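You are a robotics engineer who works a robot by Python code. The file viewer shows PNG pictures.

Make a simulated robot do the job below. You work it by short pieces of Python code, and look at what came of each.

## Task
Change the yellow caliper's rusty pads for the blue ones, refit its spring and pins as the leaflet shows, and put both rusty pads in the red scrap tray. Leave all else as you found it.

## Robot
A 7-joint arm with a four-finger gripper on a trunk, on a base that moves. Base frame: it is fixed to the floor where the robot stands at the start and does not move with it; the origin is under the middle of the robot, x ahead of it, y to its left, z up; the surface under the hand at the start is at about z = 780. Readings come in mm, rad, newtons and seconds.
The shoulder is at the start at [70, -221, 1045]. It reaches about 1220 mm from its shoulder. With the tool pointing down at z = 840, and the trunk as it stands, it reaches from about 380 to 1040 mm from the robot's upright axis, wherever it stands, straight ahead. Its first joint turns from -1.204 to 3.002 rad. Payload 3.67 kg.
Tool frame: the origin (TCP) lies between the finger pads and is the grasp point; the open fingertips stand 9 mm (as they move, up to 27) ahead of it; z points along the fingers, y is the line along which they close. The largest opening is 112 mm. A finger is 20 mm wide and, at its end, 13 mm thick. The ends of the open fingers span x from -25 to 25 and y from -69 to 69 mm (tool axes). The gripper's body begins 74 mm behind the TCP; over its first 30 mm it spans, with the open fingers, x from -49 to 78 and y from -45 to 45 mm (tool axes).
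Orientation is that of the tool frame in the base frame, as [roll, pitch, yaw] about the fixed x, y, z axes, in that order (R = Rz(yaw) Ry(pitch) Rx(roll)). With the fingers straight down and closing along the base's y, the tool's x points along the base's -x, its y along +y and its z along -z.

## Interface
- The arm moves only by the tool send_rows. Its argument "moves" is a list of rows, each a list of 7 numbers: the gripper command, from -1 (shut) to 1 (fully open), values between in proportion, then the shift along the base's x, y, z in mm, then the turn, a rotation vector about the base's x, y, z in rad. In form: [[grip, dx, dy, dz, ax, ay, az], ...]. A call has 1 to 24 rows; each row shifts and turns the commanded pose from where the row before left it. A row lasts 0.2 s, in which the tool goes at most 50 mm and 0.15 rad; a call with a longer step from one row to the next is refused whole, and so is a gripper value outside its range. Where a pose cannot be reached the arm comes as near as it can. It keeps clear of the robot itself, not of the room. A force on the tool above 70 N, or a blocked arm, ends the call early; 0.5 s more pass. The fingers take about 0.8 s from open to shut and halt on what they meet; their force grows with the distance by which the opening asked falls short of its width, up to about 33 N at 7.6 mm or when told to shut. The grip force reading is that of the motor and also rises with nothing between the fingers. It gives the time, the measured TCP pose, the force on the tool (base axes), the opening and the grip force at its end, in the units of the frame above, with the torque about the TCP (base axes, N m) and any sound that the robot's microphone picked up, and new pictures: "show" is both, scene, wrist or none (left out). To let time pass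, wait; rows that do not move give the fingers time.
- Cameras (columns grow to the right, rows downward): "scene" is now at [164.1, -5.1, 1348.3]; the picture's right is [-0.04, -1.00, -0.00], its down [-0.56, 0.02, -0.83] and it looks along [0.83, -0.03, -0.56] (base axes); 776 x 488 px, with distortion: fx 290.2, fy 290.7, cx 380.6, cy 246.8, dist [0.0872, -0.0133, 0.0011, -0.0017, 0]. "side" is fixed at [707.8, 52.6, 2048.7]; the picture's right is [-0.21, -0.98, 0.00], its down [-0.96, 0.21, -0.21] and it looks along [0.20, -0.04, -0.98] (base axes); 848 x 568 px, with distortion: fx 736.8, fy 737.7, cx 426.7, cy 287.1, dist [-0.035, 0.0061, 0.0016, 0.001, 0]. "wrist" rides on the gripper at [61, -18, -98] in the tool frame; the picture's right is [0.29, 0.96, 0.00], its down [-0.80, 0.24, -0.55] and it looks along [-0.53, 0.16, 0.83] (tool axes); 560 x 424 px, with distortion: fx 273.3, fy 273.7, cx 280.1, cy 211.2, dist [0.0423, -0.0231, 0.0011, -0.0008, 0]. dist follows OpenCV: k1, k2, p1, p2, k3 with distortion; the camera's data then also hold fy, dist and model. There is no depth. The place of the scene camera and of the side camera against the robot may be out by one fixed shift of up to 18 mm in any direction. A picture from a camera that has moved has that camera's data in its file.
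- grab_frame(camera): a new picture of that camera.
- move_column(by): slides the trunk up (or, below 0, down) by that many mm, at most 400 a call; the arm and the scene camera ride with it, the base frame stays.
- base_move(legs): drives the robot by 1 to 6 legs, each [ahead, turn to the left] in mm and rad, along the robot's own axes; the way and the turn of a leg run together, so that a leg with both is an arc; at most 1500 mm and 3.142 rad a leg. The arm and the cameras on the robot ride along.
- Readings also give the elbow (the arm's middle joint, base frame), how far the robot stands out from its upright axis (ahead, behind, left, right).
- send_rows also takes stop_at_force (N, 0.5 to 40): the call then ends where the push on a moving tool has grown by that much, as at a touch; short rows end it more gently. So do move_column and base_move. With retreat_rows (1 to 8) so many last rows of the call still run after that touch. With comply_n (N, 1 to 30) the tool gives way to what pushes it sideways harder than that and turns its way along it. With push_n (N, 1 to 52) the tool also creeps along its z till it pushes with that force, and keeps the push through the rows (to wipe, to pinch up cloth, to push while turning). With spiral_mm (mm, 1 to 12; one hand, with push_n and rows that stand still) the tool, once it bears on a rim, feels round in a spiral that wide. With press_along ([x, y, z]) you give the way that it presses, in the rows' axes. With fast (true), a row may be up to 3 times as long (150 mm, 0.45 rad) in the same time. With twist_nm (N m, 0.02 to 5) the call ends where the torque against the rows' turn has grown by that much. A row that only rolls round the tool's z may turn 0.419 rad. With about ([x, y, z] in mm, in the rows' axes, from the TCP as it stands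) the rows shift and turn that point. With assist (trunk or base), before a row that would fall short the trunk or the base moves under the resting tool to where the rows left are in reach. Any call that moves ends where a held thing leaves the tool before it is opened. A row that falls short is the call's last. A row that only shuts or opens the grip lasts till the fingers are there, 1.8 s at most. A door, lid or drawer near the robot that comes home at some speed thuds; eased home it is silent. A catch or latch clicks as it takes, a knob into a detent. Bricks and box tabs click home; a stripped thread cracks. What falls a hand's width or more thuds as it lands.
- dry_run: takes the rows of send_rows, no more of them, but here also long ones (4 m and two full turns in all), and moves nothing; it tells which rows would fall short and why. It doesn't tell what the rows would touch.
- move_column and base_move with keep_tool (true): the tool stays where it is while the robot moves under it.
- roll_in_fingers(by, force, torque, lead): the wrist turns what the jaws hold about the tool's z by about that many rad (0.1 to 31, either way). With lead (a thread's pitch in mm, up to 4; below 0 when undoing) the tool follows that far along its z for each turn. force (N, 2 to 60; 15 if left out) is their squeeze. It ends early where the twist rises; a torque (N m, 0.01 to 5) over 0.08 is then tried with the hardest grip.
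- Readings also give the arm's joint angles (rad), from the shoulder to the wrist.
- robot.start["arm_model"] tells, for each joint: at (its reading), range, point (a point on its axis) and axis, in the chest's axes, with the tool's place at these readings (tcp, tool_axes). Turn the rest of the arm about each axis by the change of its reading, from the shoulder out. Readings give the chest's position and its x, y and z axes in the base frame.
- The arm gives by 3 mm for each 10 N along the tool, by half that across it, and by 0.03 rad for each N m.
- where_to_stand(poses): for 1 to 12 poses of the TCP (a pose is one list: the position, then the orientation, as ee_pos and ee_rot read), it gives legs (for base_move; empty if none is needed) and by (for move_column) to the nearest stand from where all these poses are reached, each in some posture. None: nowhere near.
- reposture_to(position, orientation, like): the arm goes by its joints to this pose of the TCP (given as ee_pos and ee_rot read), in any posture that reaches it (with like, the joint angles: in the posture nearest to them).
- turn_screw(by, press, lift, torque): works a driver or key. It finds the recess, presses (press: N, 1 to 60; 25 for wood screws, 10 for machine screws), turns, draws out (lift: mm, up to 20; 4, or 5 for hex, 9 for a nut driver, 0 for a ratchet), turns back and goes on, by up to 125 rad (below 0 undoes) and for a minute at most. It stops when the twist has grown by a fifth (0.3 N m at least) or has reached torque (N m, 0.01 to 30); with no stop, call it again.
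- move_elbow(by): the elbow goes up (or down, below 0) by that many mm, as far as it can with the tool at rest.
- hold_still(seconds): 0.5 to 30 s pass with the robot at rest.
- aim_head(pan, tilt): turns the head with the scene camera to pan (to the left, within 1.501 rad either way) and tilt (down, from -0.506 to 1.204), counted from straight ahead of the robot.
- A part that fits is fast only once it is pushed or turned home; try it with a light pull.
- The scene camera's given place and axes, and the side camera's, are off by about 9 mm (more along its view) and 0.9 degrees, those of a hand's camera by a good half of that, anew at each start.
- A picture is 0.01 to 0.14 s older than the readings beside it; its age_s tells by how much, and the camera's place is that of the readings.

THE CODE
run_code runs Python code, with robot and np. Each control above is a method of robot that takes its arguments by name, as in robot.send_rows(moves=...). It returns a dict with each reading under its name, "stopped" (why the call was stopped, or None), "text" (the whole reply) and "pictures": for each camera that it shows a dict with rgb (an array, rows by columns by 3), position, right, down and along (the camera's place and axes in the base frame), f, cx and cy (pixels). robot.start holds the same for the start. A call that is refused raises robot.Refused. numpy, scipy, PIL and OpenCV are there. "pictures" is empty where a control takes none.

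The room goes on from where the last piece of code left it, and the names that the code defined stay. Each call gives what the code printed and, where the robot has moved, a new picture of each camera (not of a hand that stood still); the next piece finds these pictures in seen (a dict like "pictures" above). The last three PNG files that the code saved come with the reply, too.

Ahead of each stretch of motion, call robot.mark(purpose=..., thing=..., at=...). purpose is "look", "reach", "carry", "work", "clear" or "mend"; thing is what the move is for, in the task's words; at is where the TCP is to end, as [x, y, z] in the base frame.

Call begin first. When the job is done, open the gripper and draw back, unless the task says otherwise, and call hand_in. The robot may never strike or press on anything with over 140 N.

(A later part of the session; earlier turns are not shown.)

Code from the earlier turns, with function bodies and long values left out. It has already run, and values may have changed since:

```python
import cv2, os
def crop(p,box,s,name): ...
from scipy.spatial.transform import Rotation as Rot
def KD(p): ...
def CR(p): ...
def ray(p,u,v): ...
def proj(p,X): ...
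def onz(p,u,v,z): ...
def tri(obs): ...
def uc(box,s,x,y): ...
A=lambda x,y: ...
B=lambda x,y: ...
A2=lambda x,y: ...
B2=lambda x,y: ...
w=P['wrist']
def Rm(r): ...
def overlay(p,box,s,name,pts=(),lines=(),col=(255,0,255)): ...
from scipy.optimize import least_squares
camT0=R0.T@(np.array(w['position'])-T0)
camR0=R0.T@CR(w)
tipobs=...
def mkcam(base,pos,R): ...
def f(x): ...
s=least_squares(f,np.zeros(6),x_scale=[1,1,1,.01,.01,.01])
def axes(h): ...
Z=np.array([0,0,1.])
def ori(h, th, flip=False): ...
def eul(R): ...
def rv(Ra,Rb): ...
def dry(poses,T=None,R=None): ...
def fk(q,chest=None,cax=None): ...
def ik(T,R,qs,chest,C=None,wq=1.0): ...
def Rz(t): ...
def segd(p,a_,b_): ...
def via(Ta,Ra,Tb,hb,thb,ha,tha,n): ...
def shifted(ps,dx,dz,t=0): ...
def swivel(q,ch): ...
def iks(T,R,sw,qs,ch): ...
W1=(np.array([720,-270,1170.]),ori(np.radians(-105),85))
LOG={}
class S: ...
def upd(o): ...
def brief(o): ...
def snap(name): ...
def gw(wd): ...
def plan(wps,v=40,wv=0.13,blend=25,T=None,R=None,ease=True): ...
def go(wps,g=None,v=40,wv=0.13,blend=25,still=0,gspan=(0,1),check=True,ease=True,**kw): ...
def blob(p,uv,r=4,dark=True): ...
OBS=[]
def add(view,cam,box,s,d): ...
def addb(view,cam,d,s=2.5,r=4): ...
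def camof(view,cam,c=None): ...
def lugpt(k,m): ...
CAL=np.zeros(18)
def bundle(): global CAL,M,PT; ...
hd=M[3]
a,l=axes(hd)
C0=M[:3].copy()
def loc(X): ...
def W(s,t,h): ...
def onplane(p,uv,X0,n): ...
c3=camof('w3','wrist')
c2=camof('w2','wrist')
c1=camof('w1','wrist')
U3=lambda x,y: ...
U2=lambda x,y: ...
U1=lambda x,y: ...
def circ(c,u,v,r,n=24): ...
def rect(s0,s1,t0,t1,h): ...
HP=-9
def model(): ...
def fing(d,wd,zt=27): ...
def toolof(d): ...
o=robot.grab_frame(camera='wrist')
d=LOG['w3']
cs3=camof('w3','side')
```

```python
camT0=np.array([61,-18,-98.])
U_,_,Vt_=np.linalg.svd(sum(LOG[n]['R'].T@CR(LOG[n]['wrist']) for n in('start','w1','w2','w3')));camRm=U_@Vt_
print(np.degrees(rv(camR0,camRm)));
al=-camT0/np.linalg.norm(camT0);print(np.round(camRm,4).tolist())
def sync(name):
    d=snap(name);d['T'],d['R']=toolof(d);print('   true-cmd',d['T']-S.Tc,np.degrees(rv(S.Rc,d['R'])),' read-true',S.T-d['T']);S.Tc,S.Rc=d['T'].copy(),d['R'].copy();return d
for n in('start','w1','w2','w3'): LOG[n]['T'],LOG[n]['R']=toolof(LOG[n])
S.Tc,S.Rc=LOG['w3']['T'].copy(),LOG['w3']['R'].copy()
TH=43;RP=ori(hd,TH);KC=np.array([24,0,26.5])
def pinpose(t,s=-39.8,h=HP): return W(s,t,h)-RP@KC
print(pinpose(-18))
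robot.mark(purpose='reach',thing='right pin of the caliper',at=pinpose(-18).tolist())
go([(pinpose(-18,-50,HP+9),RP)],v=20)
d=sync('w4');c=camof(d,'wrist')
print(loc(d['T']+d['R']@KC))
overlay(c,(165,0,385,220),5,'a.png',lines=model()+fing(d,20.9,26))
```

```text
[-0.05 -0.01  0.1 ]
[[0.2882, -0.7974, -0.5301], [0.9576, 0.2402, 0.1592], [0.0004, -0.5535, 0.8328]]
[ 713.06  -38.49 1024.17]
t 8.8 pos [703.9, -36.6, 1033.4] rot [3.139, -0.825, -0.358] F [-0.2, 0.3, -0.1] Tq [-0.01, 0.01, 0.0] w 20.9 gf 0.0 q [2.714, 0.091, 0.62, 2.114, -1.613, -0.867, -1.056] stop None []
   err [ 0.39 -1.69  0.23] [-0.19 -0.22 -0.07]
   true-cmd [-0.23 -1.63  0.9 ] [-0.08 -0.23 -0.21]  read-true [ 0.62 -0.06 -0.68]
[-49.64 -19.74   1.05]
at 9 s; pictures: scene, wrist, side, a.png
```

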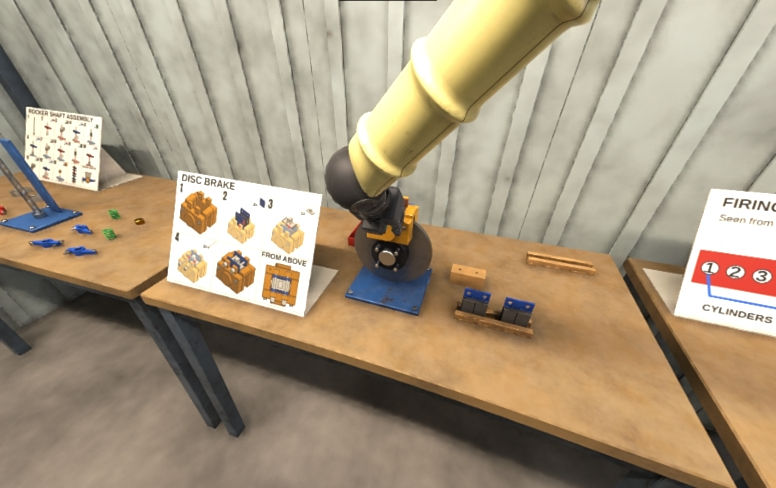

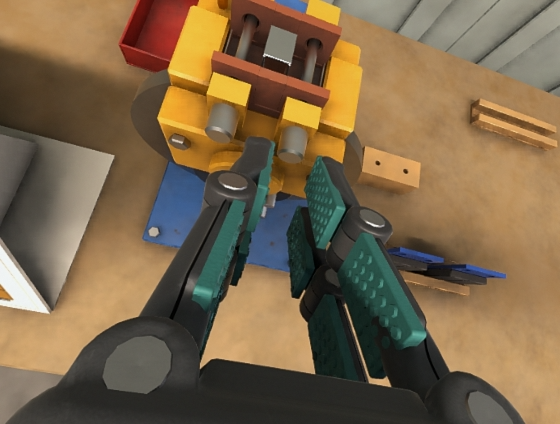

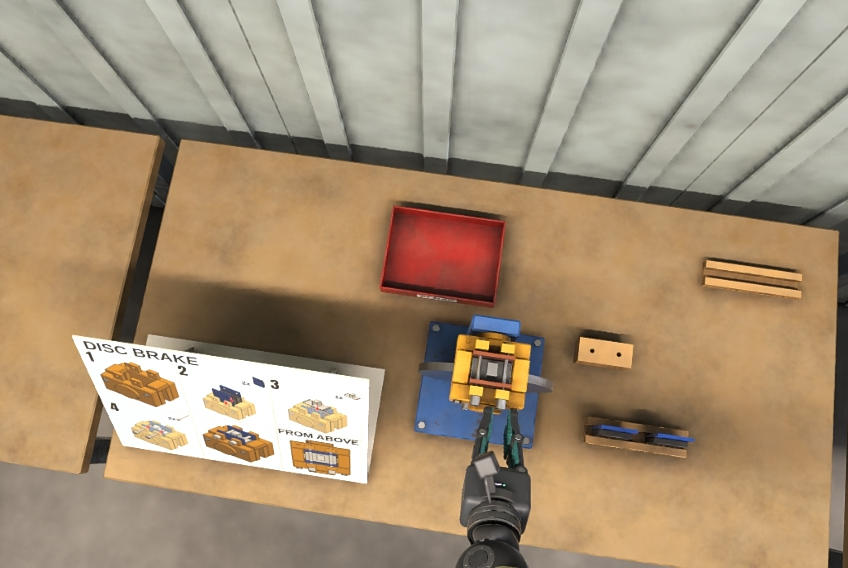

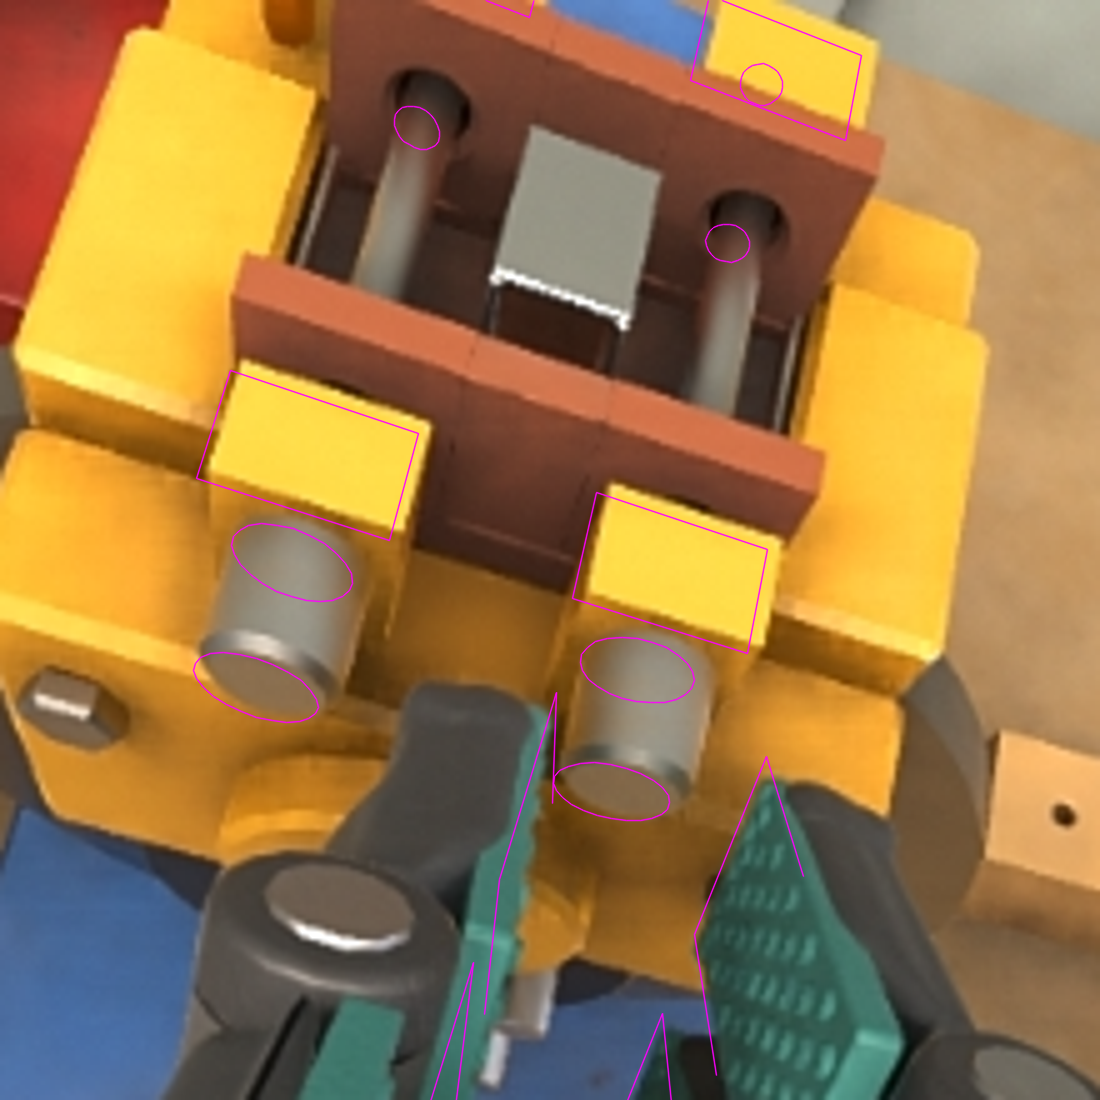

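```python
from scipy.ndimage import map_coordinates, gaussian_filter
hd_old=np.radians(-20.6)
LOG['w1']['Tn'],LOG['w1']['Rn']=W1
o1=LOG['w1']['o'];LOG['w2']['Tn']=np.array([745,-85,1108.])+W1[0]-np.array(o1['ee_pos']);LOG['w2']['Rn']=ori(np.radians(-55),68)@Rm(o1['ee_rot']).T@W1[1]
LOG['w3']['Tn'],LOG['w3']['Rn']=np.array([676,-34,1070.]),ori(hd_old,43)
LOG['w4']['Tn']=pinpose(-18,-50,HP+9)+LOG['w3']['Tn']-LOG['w3']['T'];LOG['w4']['Rn']=RP@LOG['w3']['R'].T@LOG['w3']['Rn']
S.Tc,S.Rc=LOG['w4']['Tn'].copy(),LOG['w4']['Rn'].copy()
r_=np.array([.3,1,0]);r_/=np.linalg.norm(r_);al=np.array([-.53,.159,.833]);al/=np.linalg.norm(al)
camR0=np.array([r_,np.cross(al,r_),al]).T
def readings(d):
    T1,R1=toolof(d);T2,R2=np.array(d['o']['ee_pos']),Rm(d['o']['ee_rot']);return (T1,R1),(T2,R2)
for n in('w1','w2','w3','w4'):
    d=LOG[n];print(n,[(T-d['Tn'],np.degrees(rv(d['Rn'],R))) for T,R in readings(d)])
def wcam(p,T,R,c=None):
    c=CAL if c is None else c
    return mkcam(p,T+R@(camT0+c[:3]),R@cv2.Rodrigues(np.array(c[3:6]))[0]@camR0)
def edgepts(cam,A_,B_,rng=2.5,step=2.0,thr=8):
    im=cam['rgb'].astype(float);q=proj(cam,[A_,B_]);Ln=np.linalg.norm(q[1]-q[0])
    if Ln<5: return []
    out=[];m=2/Ln;offs=np.arange(-rng-1,rng+1.01,.25)
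    for t in np.linspace(m,1-m,max(2,int(Ln/step))):
        X=A_+(B_-A_)*t;uv,uv2=proj(cam,[X,X+(B_-A_)*.01]);dv=(uv2-uv)/np.linalg.norm(uv2-uv);nv=np.array([-dv[1],dv[0]])
        if not(3<uv[0]<im.shape[1]-4 and 3<uv[1]<im.shape[0]-4): continue
        pr=0
        for k in(-.7,0,.7):
            ps=uv+k*dv+offs[:,None]*nv;pr=pr+np.array([map_coordinates(im[...,c],[ps[:,1],ps[:,0]],order=1,mode='nearest') for c in range(3)]).T/3
        g=np.linalg.norm(pr[4:]-pr[:-4],axis=1);oo=offs[2:-2];i=g.argmax()
        if g[i]<thr or i<2 or i>len(g)-3: continue
        w_=np.clip(g-.6*g[i],0,None)*(abs(oo-oo[i])<1.3);out.append((t,uv+nv*(w_*oo).sum()/w_.sum(),nv))
    return out
# edges in caliper coordinates
def redges(s0,s1,t0,t1,h,which='flbr'):
    E=dict(f=((s0,t0,h),(s0,t1,h)),b=((s1,t0,h),(s1,t1,h)),r=((s0,t0,h),(s1,t0,h)),l=((s0,t1,h),(s1,t1,h)));return [np.array(E[k],float) for k in which]
add('w4','wrist',(165,0),5,dict(FLbl=(243,361),FLbr=(432,424),FLfr=(403,532),FLfl=(210,470),FRbl=(611,484),FRbr=(783,540),FRfr=(763,647),FRfl=(587,590),BRbr=(879,42),kbl=(533,126),kbr=(661,174),kfr=(628,324),kfl=(491,276),pfbl=(245,254),pffl=(231,294),pfbr=(825,454),pffr=(817,493),pbbr=(885,137),pbfr=(877,175)))
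addb('w4','wrist',dict(h1=(377.5,162.5),h2=(405.5,171),bFL=(153,231.5)),s=1,r=6)
fint=[((23,-56,8),(398,310)),((5.5,-56,8),(392,425)),((-5.5,-56,8),(388,475)),((-23,-56,8),(386,562)),((23,56,8),(1047,497)),((5.5,56,8),(990,580)),((-5.5,56,8),(962,620)),((-23,56,8),(919,685))]
def bundle():
    global CAL,M,PT
    free=sorted({k for _,_,k,_ in OBS if k[0] not in 'FB'});views=sorted({o[0] for o in OBS if o[1]=='wrist'})
    X0=[tri([(camof(v,c),*uv) for v,c,k,uv in OBS if k==n])[0] for n in free]
    base={v:toolof(LOG[v]) for v in views};nf=26+3*len(free)
    x0=np.r_[CAL,M,np.ravel(X0),np.zeros(6*len(views)),23,5.5,8,56]
    def pose(x,v):
        e=x[nf+6*views.index(v):][:6];return base[v][0]+e[:3],cv2.Rodrigues(e[3:].copy())[0]@base[v][1]
    def f(x):
        cams={(v,c):(wcam(LOG[v][c],*pose(x,v),x[:18]) if c=='wrist' else camof(v,c,x[:18])) for v,c in {(o[0],o[1]) for o in OBS}};r=[]
        for v,c,k,uv in OBS:
            X=lugpt(k,x[18:26]) if k[0] in 'FB' else x[26+3*free.index(k):][:3]
            r.append((proj(cams[v,c],X)[0]-uv)/(0.12 if k[0] in 'h' and c!='scene' else 0.25))
        cc=wcam(w,np.zeros(3),np.eye(3),x[:18]);xo,xi,zt,yt=x[-4:]
        r+=[(proj(cc,(np.sign(X[0])*(xo if abs(X[0])>10 else xi),np.sign(X[1])*yt,zt))[0]-np.array(uc((0,0),2.5,*uv)))/.6 for X,uv in fint]
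        pr=[]
        for v in views:
            T,R=pose(x,v)
            for Tr,Rr in list(readings(LOG[v]))+([(LOG[v]['Tn'],LOG[v]['Rn'])] if 'Tn' in LOG[v] else []): pr+=[(T-Tr)/.8,rv(Rr,R)/.003]
        return np.r_[np.ravel(r),np.ravel(pr),x[:18]/np.r_[[5]*3,[.008]*3,[14]*3,[.015]*3,[14]*3,[.015]*3],(zt-8.3)/.7,(yt-56.3)/.4]
    so=least_squares(f,x0,x_scale='jac',loss='soft_l1',f_scale=1.5,max_nfev=25);x=so.x
    sg=np.sqrt(np.diag(np.linalg.inv(so.jac.T@so.jac)))
    CAL=x[:18];M=x[18:26];PT={n:x[26+3*i:][:3] for i,n in enumerate(free)}
    print('rms',np.sqrt((so.fun**2).mean()),x[-4:])
    for i in (0,6,12): print(CAL[i:i+3],np.degrees(CAL[i+3:i+6]),sg[i:i+3],np.degrees(sg[i+3:i+6]))
    print(M,np.degrees(M[3]),sg[18:26],np.degrees(sg[21]))
    for o_,r in zip(OBS,so.fun[:2*len(OBS)].reshape(-1,2)):
        if np.abs(r).max()>2.5: print(o_[:3],r)
    print('tips',so.fun[2*len(OBS):][:16]*.6)
    for v in views:
        d=LOG[v];d['T'],d['R']=pose(x,v)
        if 'Tn' in d: print(v,'true-nom',d['T']-d['Tn'],np.degrees(rv(d['Rn'],d['R'])))
bundle()
hd=M[3];a,l=axes(hd);C0=M[:3].copy();RP=ori(hd,TH)
for k,v in PT.items(): print(k,v,loc(v))
print(loc(LOG['w4']['T']+LOG['w4']['R']@KC))
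```

```text
w1 [(array([-0.13, -0.14, -1.46]), array([ 0.08,  0.1 , -0.13])), (array([ 1.6,  0.2, -1.2]), array([ 0.2 ,  0.04, -0.2 ]))]
w2 [(array([-1.7 ,  0.98, -0.76]), array([-0.01,  0.06, -0.08])), (array([-1.3,  1.2,  1.2]), array([-0.08, -0.06, -0.04]))]
w3 [(array([-0.2 ,  1.62, -0.8 ]), array([-0.15,  0.35,  0.12])), (array([ 0.2, -0.8, -0.6]), array([-0.25,  0.29,  0.07]))]
w4 [(array([-0.43, -0.02,  0.1 ]), array([-0.23,  0.12, -0.08])), (array([ 0.17, -0.02, -0.59]), array([-0.29,  0.1 , -0.1 ]))]
rms 0.86135380877927 [24.79  5.16  8.21 56.3 ]
[ 6.18 -3.11  0.44] [ 0.03  0.04 -0.29] [0.5  0.32 0.86] [0.11 0.07 0.08]
[2.93 5.85 0.17] [ 0.07 -0.    0.13] [2.08 1.82 3.5 ] [0.11 0.11 0.12]
[  9.65   9.21 -11.84] [-0.48  0.9   0.46] [5.07 3.93 4.18] [0.16 0.43 0.32]
[ 792.03  -49.59 1033.78   -0.36   26.     38.01    8.91   26.99] -20.61132779104136 [0.47 0.38 0.74 0.   0.09 0.12 0.05 0.09] 0.10645124341163362
('w1', 'wrist', 'FRfr') [3.84 2.78]
('w1', 'wrist', 'FLfr') [3.49 1.38]
('w1', 'wrist', 'kbr') [-3.01 -0.07]
('w1', 'wrist', 'kfr') [-2.74  1.26]
('w1', 'wrist', 'kbl') [-0.31 -3.08]
('start', 'scene', 'pffr') [-2.55  2.25]
('start', 'scene', 'pbbl') [ 0.92 -2.59]
tips [ 0.21  0.14 -0.01 -0.37  0.33  0.34 -1.08  0.19 -0.12 -0.04 -0.13  0.08  0.53 -0.43 -0.12 -0.06]
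w1 true-nom [ 0.49  0.01 -0.87] [ 0.12  0.06 -0.19]
w2 true-nom [-1.11  0.76  0.23] [-0.07  0.02 -0.03]
w3 true-nom [ 0.29  0.11 -0.4 ] [-0.11  0.24  0.13]
w4 true-nom [-0.37 -0.03 -0.37] [-0.18  0.07 -0.07]
bBR [ 838.64 -161.62  794.9 ] [  83.07  -88.45 -238.88]
bFL [745.17  62.04 797.4 ] [ -83.16   87.99 -236.38]
bFR [ 683.28 -102.5   796.85] [ -83.16  -87.81 -236.93]
h1 [ 804.07 -243.57  818.47] [  79.56 -177.32 -215.31]
h2 [ 788.28 -285.74  818.35] [  79.62 -222.35 -215.43]
kbl [ 802.37  -46.32 1036.07] [8.53 6.7  2.29]
kbr [ 797.77  -58.99 1035.9 ] [ 8.69 -6.77  2.12]
kfl [ 785.95  -39.89 1035.35] [-9.11  6.95  1.57]
kfr [ 781.39  -53.07 1034.78] [-8.73 -7.    1.  ]
pbbl [ 823.32  -30.13 1036.19] [22.44 29.24  2.41]
pbbr [ 802.4   -84.43 1037.03] [ 21.97 -28.95   3.25]
pbfl [ 818.35  -28.61 1036.66] [17.25 28.91  2.88]
pbfr [ 797.85  -82.66 1036.94] [ 17.09 -28.9    3.16]
pfbl [ 785.86  -16.5  1036.71] [-17.42  28.8    2.93]
pfbr [ 765.92  -70.59 1036.31] [-17.04 -28.85   2.53]
pffl [ 781.37  -14.86 1037.13] [-22.2   28.76   3.35]
pffr [ 761.45  -68.84 1036.6 ] [-21.84 -28.78   2.81]
[-51.81 -19.04  -0.52]
at 9 s; pictures: none, as the robot has not moved
```

```python
KC=np.array([25,0,26.5])
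def pinpose(t,s=-39.2,h=HP): return W(s,t,h)-RP@KC
def look(name,free=True):
    d=snap(name);d['Tn'],d['Rn']=S.Tc.copy(),S.Rc.copy();(T1,R1),(T2,R2)=readings(d)
    k=.25 if free else .5
    d['T']=S.Tc+k*(T1+T2-2*S.Tc);d['R']=Rot.from_rotvec(.5*(rv(S.Rc,R1)+rv(S.Rc,R2))).as_matrix()@S.Rc
    d['cam']=wcam(d['wrist'],d['T'],d['R']);print('   read-nom',T1-S.Tc,T2-S.Tc,np.degrees(rv(S.Rc,d['R'])));return d
def Floc(o=None):
    o=S.o if o is None else o;B_=np.array([a,l,Z]);return B_@np.array(o['ft_force']),B_@np.array(o['wrist_torque'])
robot.mark(purpose='reach',thing='right pin of the caliper',at=pinpose(-18).tolist())
go([(pinpose(-18),RP)],v=8);print(Floc())
d=look('w5')
overlay(d['cam'],(165,0,385,220),5,'a.png',lines=model()+fing(d,20.9,26.5))
```

```text
t 9.7 pos [715.5, -40.1, 1023.5] rot [3.137, -0.825, -0.356] F [0.1, -0.1, 0.0] Tq [0.0, -0.02, -0.02] w 20.9 gf 0.0 q [2.69, 0.086, 0.602, 2.096, -1.635, -0.853, -1.049] stop None []
   err [ 0.6  -0.28 -1.07] [-0.26 -0.19  0.02]
(array([ 0.13, -0.06,  0.  ]), array([ 0.01, -0.02, -0.02]))
   read-nom [ 0.66  0.16 -1.47] [ 0.6  -0.28 -1.07] [-0.22 -0.18  0.02]
at 10 s; pictures: scene, wrist, side, a.png
```

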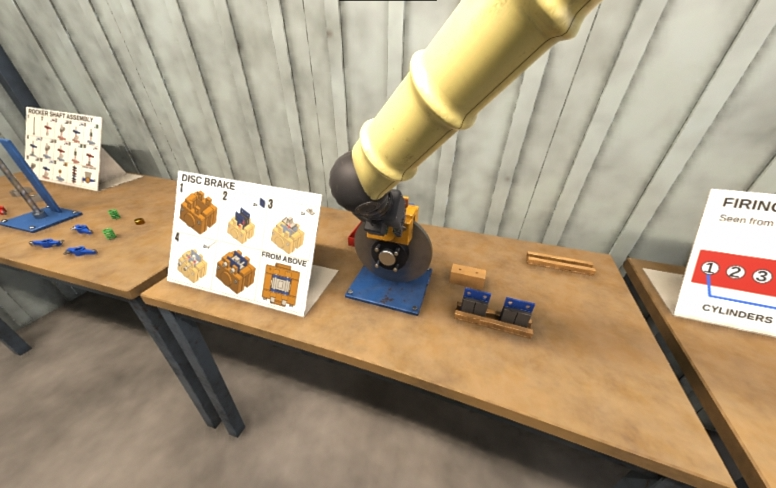

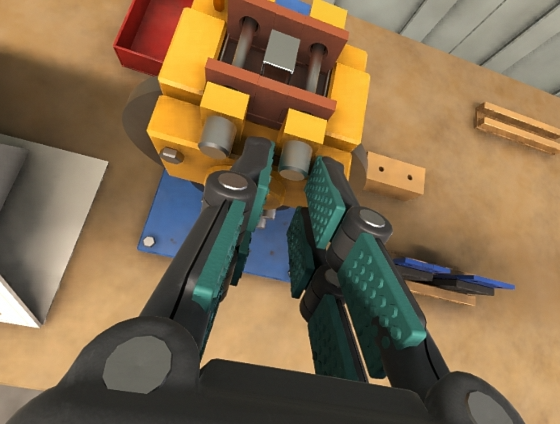

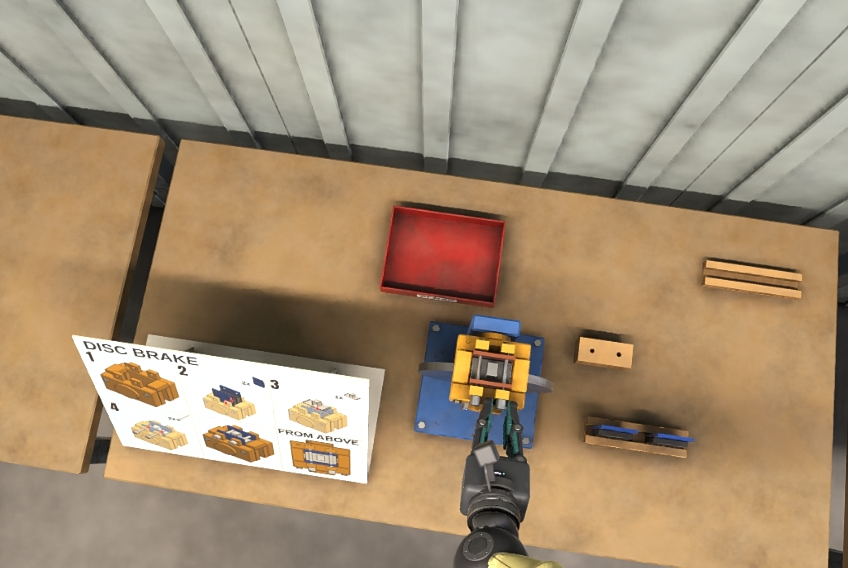

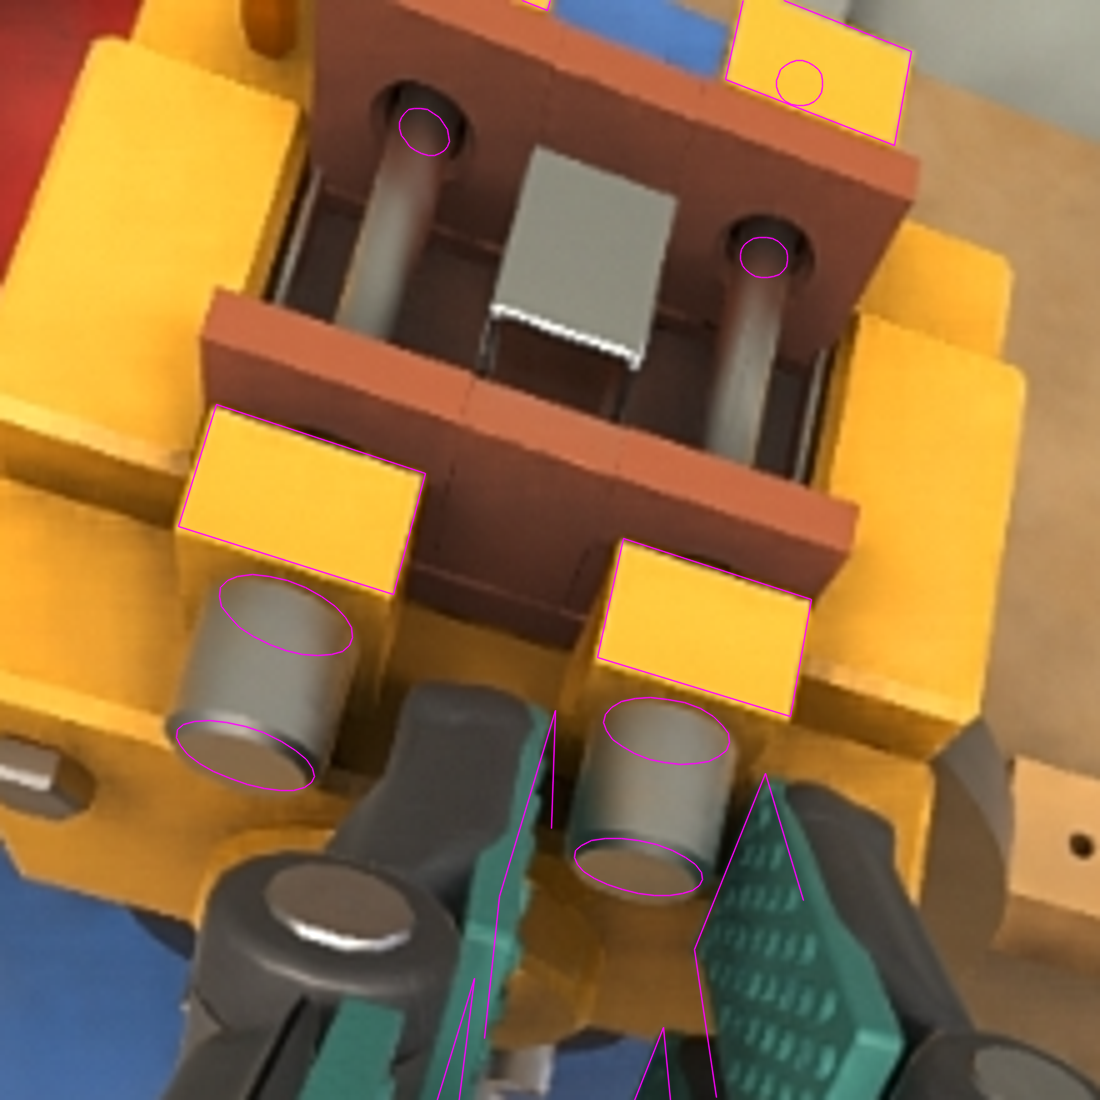

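```python
def grip(g,still=2):
    o=upd(robot.send_rows(moves=[[float(g),0,0,0,0,0,0]]*(1+still)));S.g=g;brief(o);print('   F,T local',*Floc());return o
o=grip(-1);print(o['text'])
d=look('g1',False)
overlay(d['cam'],(165,0,385,220),5,'a.png',lines=model())
```

```text
t 10.7 pos [715.3, -40.2, 1023.5] rot [3.139, -0.825, -0.358] F [-0.4, -0.3, 0.9] Tq [0.0, 0.0, -0.06] w 14.0 gf 32.5 q [2.691, 0.086, 0.602, 2.096, -1.635, -0.853, -1.047] stop None []
   F,T local [-0.27 -0.42  0.9 ] [ 0.    0.   -0.06]
clock: 10.7
ee_pos: [715.3, -40.2, 1023.5]
ee_rot: [3.139, -0.825, -0.358]
ft_force: [-0.4, -0.3, 0.9]
mean force: [-0.59, 0.39, -0.16]
wrist_torque: [0.0, 0.0, -0.06]
width: 14.0
finger_force: 32.5
joint angles: [2.691, 0.086, 0.602, 2.096, -1.635, -0.853, -1.047]
elbow: [323.6, -245.4, 1500.2]
joints allow a turn about the tool's z of: [4.014, -1.92]
trunk travel left (down, up): [-493.0, 347.0]
robot x, y, heading: [2.9, -0.0, 0.001]
stands out: [757.0, 280.0, 300.0, 334.0]
chest position: [0.3, 0.7, 1045.1]
chest axes: [[1.0, 0.0, 0.0], [0.0, 1.0, 0.0001], [0.0, -0.0001, 1.0]]
head pan, tilt: [-0.042, 0.592]
   read-nom [ 0.48  0.08 -1.47] [ 0.4  -0.38 -1.07] [-0.17 -0.2  -0.01]
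at 11 s; pictures: scene, wrist, side, a.png
```

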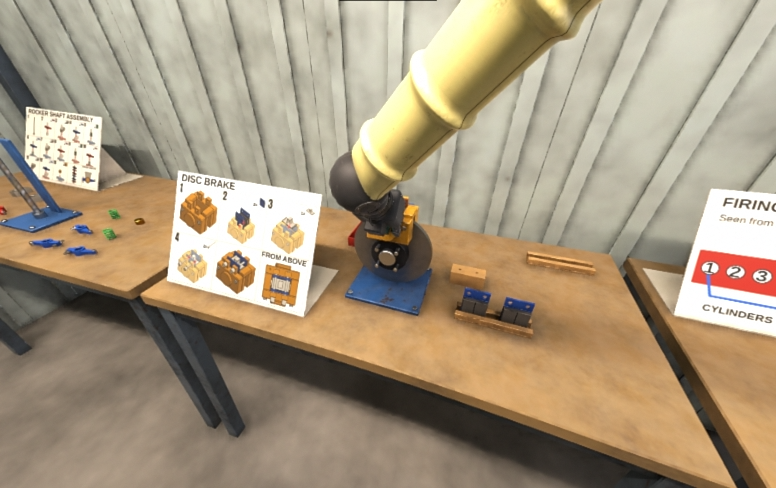

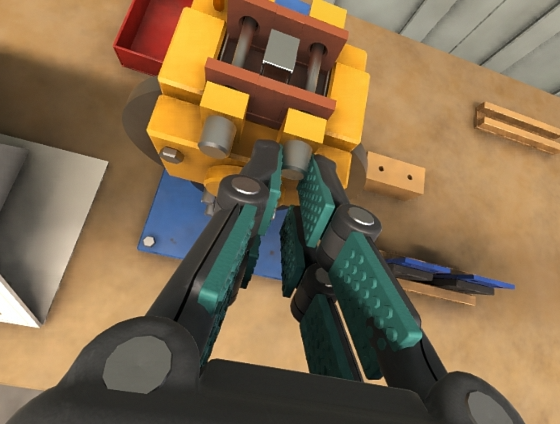

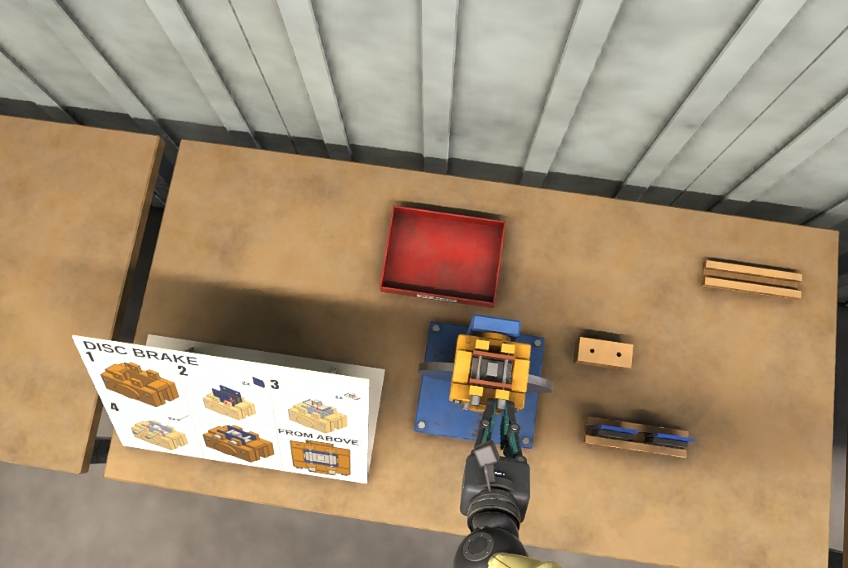

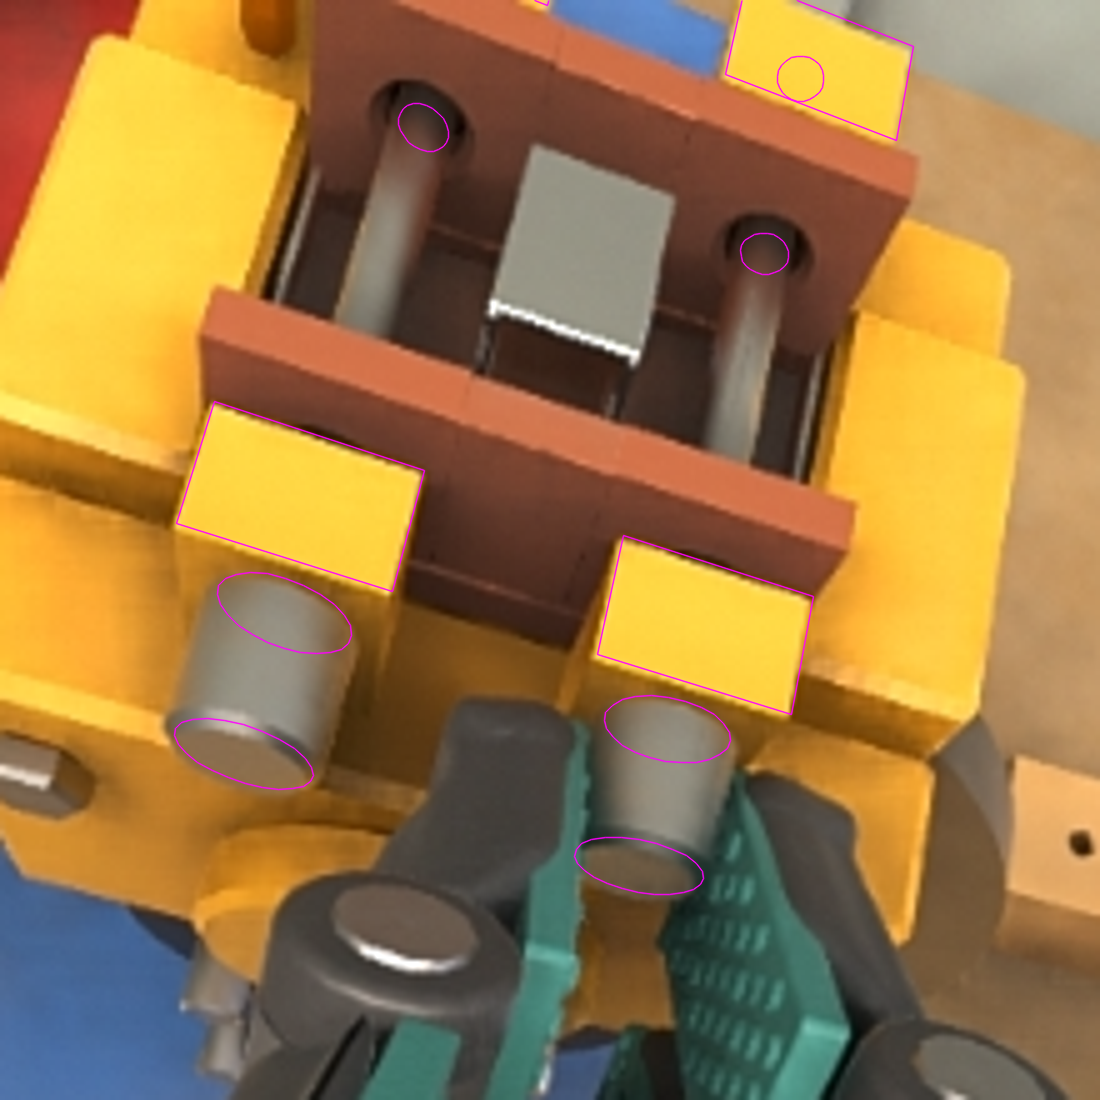

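```python
robot.mark(purpose='work',thing='right pin: pull it out of the caliper',at=pinpose(-18,-39.2-92).tolist())
o=go([(pinpose(-18,-39.2-14),RP)],v=3);print(Floc());print(o['text'][:300])
d=look('g2',False)
overlay(d['cam'],(165,0,385,220),5,'a.png',lines=model())
```

```text
t 12.4 pos [705.9, -35.5, 1024.4] rot [3.141, -0.82, -0.363] F [6.4, -2.7, 1.9] Tq [-0.02, -0.1, 0.02] w 14.0 gf 32.8 q [2.698, 0.086, 0.62, 2.114, -1.628, -0.869, -1.033] stop None []
   err [ 4.1  -0.61 -0.17] [-0.02  0.02 -0.21]
(array([ 6.94, -0.27,  1.9 ]), array([ 0.02, -0.1 ,  0.02]))
clock: 12.4
ee_pos: [705.9, -35.5, 1024.4]
ee_rot: [3.141, -0.82, -0.363]
ft_force: [6.4, -2.7, 1.9]
wrist_torque: [-0.02, -0.1, 0.02]
width: 14.0
finger_force: 32.8
joint angles: [2.698, 0.086, 0.62, 2.114, -1.628, -0.869, -1.033]
elbow: [320.6, -247.7, 1502.4]
joints allow a turn about the tool's 
   read-nom [ 2.33  0.4  -1.26] [ 4.1  -0.61 -0.17] [-0.04 -0.02 -0.14]
at 12 s; pictures: scene, wrist, side, a.png
```

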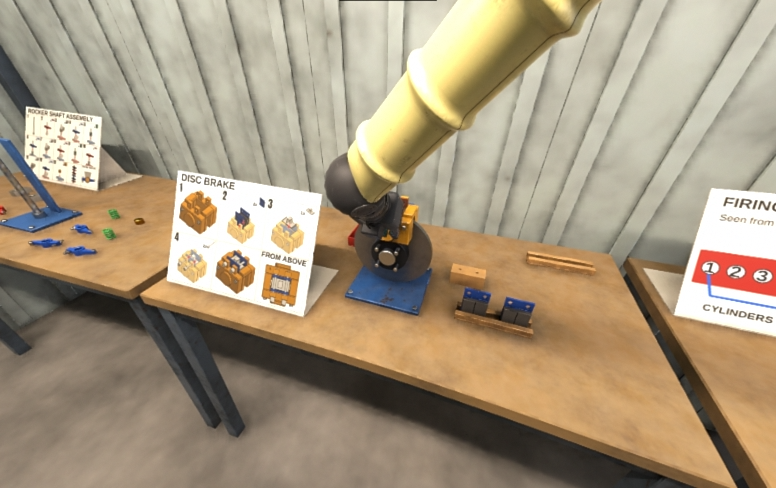

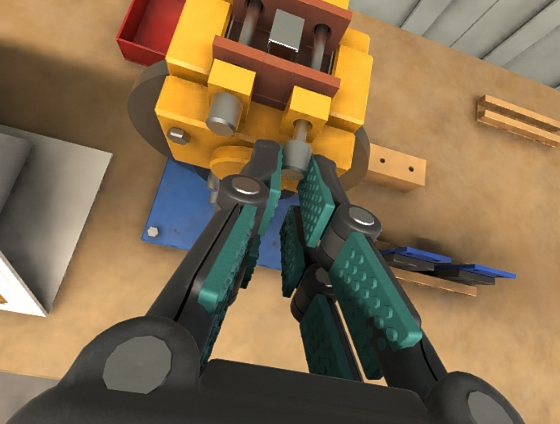

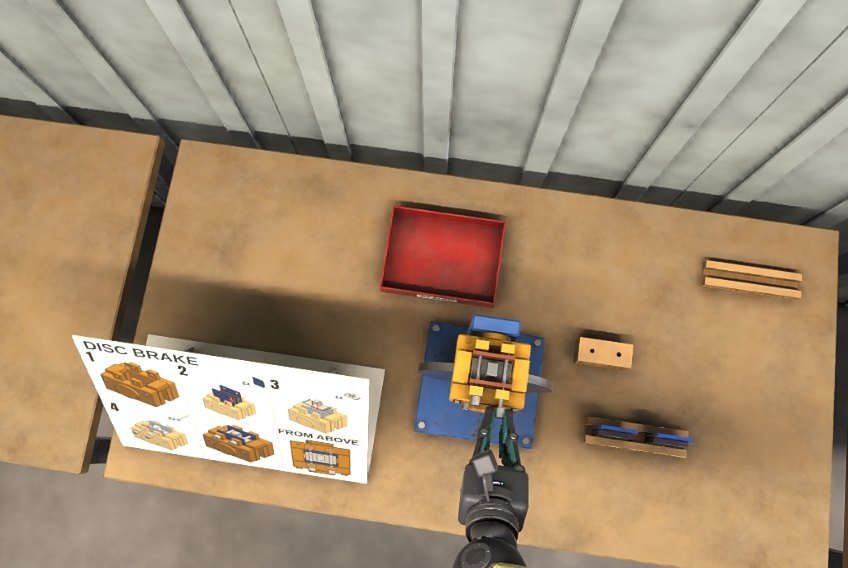

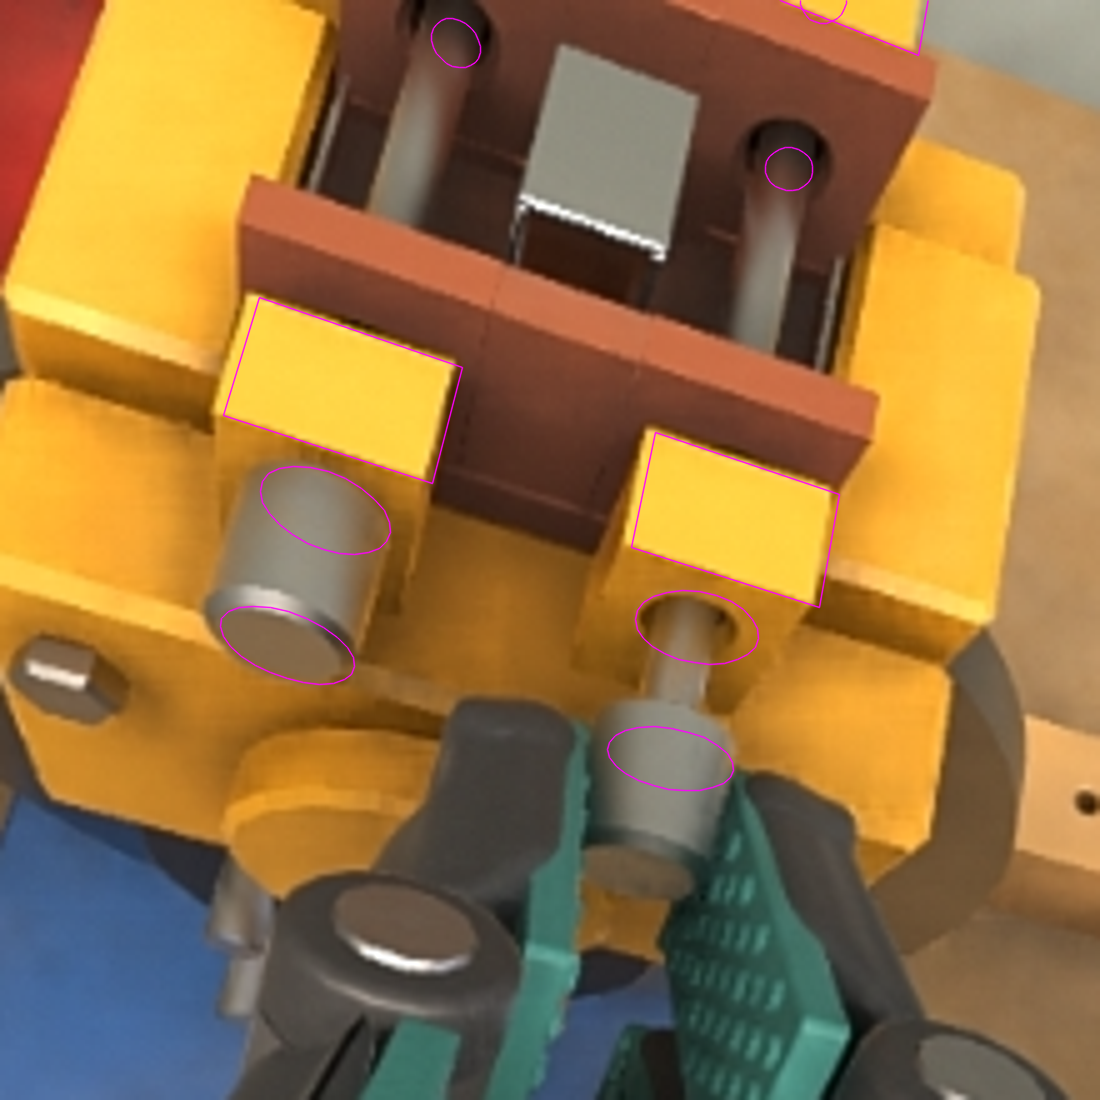

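```python
o=go([(pinpose(-18,-39.2-92),RP)],v=8);print(Floc())
d=look('g3')
def pinlines(d,p0=None,u=None,L=80):
    u=UP if u is None else u;p0=P0 if p0 is None else p0
    yv=np.array([0,1.,0]);xv=np.cross(yv,u);xv/=np.linalg.norm(xv);yv=np.cross(u,xv)
    Ls=[circ(p0+u*s_,xv,yv,r) for s_,r in((-14,6.8),(0,6.8),(L,2.8))]+[np.array([p0+yv*k,p0+u*L+yv*k]) for k in(-2.8,2.8)]
    return [d['T']+X@d['R'].T for X in Ls]
UP=RP.T@a;P0=KC+UP*1.2
overlay(d['cam'],(215,0,385,200),6,'a.png',lines=model()+pinlines(d))
overlay(camof(d,'side'),(450,380,550,490),10,'b.png',lines=model()+pinlines(d))
```

```text
t 14.9 pos [629.0, -8.8, 1023.7] rot [3.14, -0.818, -0.358] F [0.0, 0.1, -0.5] Tq [0.0, 0.01, 0.0] w 14.0 gf 32.3 q [2.775, 0.047, 0.703, 2.231, -1.573, -0.899, -0.937] stop None ['heard: pop']
   err [ 0.21 -1.37 -0.87] [-0.01  0.15  0.03]
(array([-0.04,  0.09, -0.5 ]), array([-0.  ,  0.01,  0.  ]))
   read-nom [-0.19  0.55 -0.59] [ 0.21 -1.37 -0.87] [-0.09  0.15 -0.01]
at 15 s; pictures: scene, wrist, side, a.png, b.png
```

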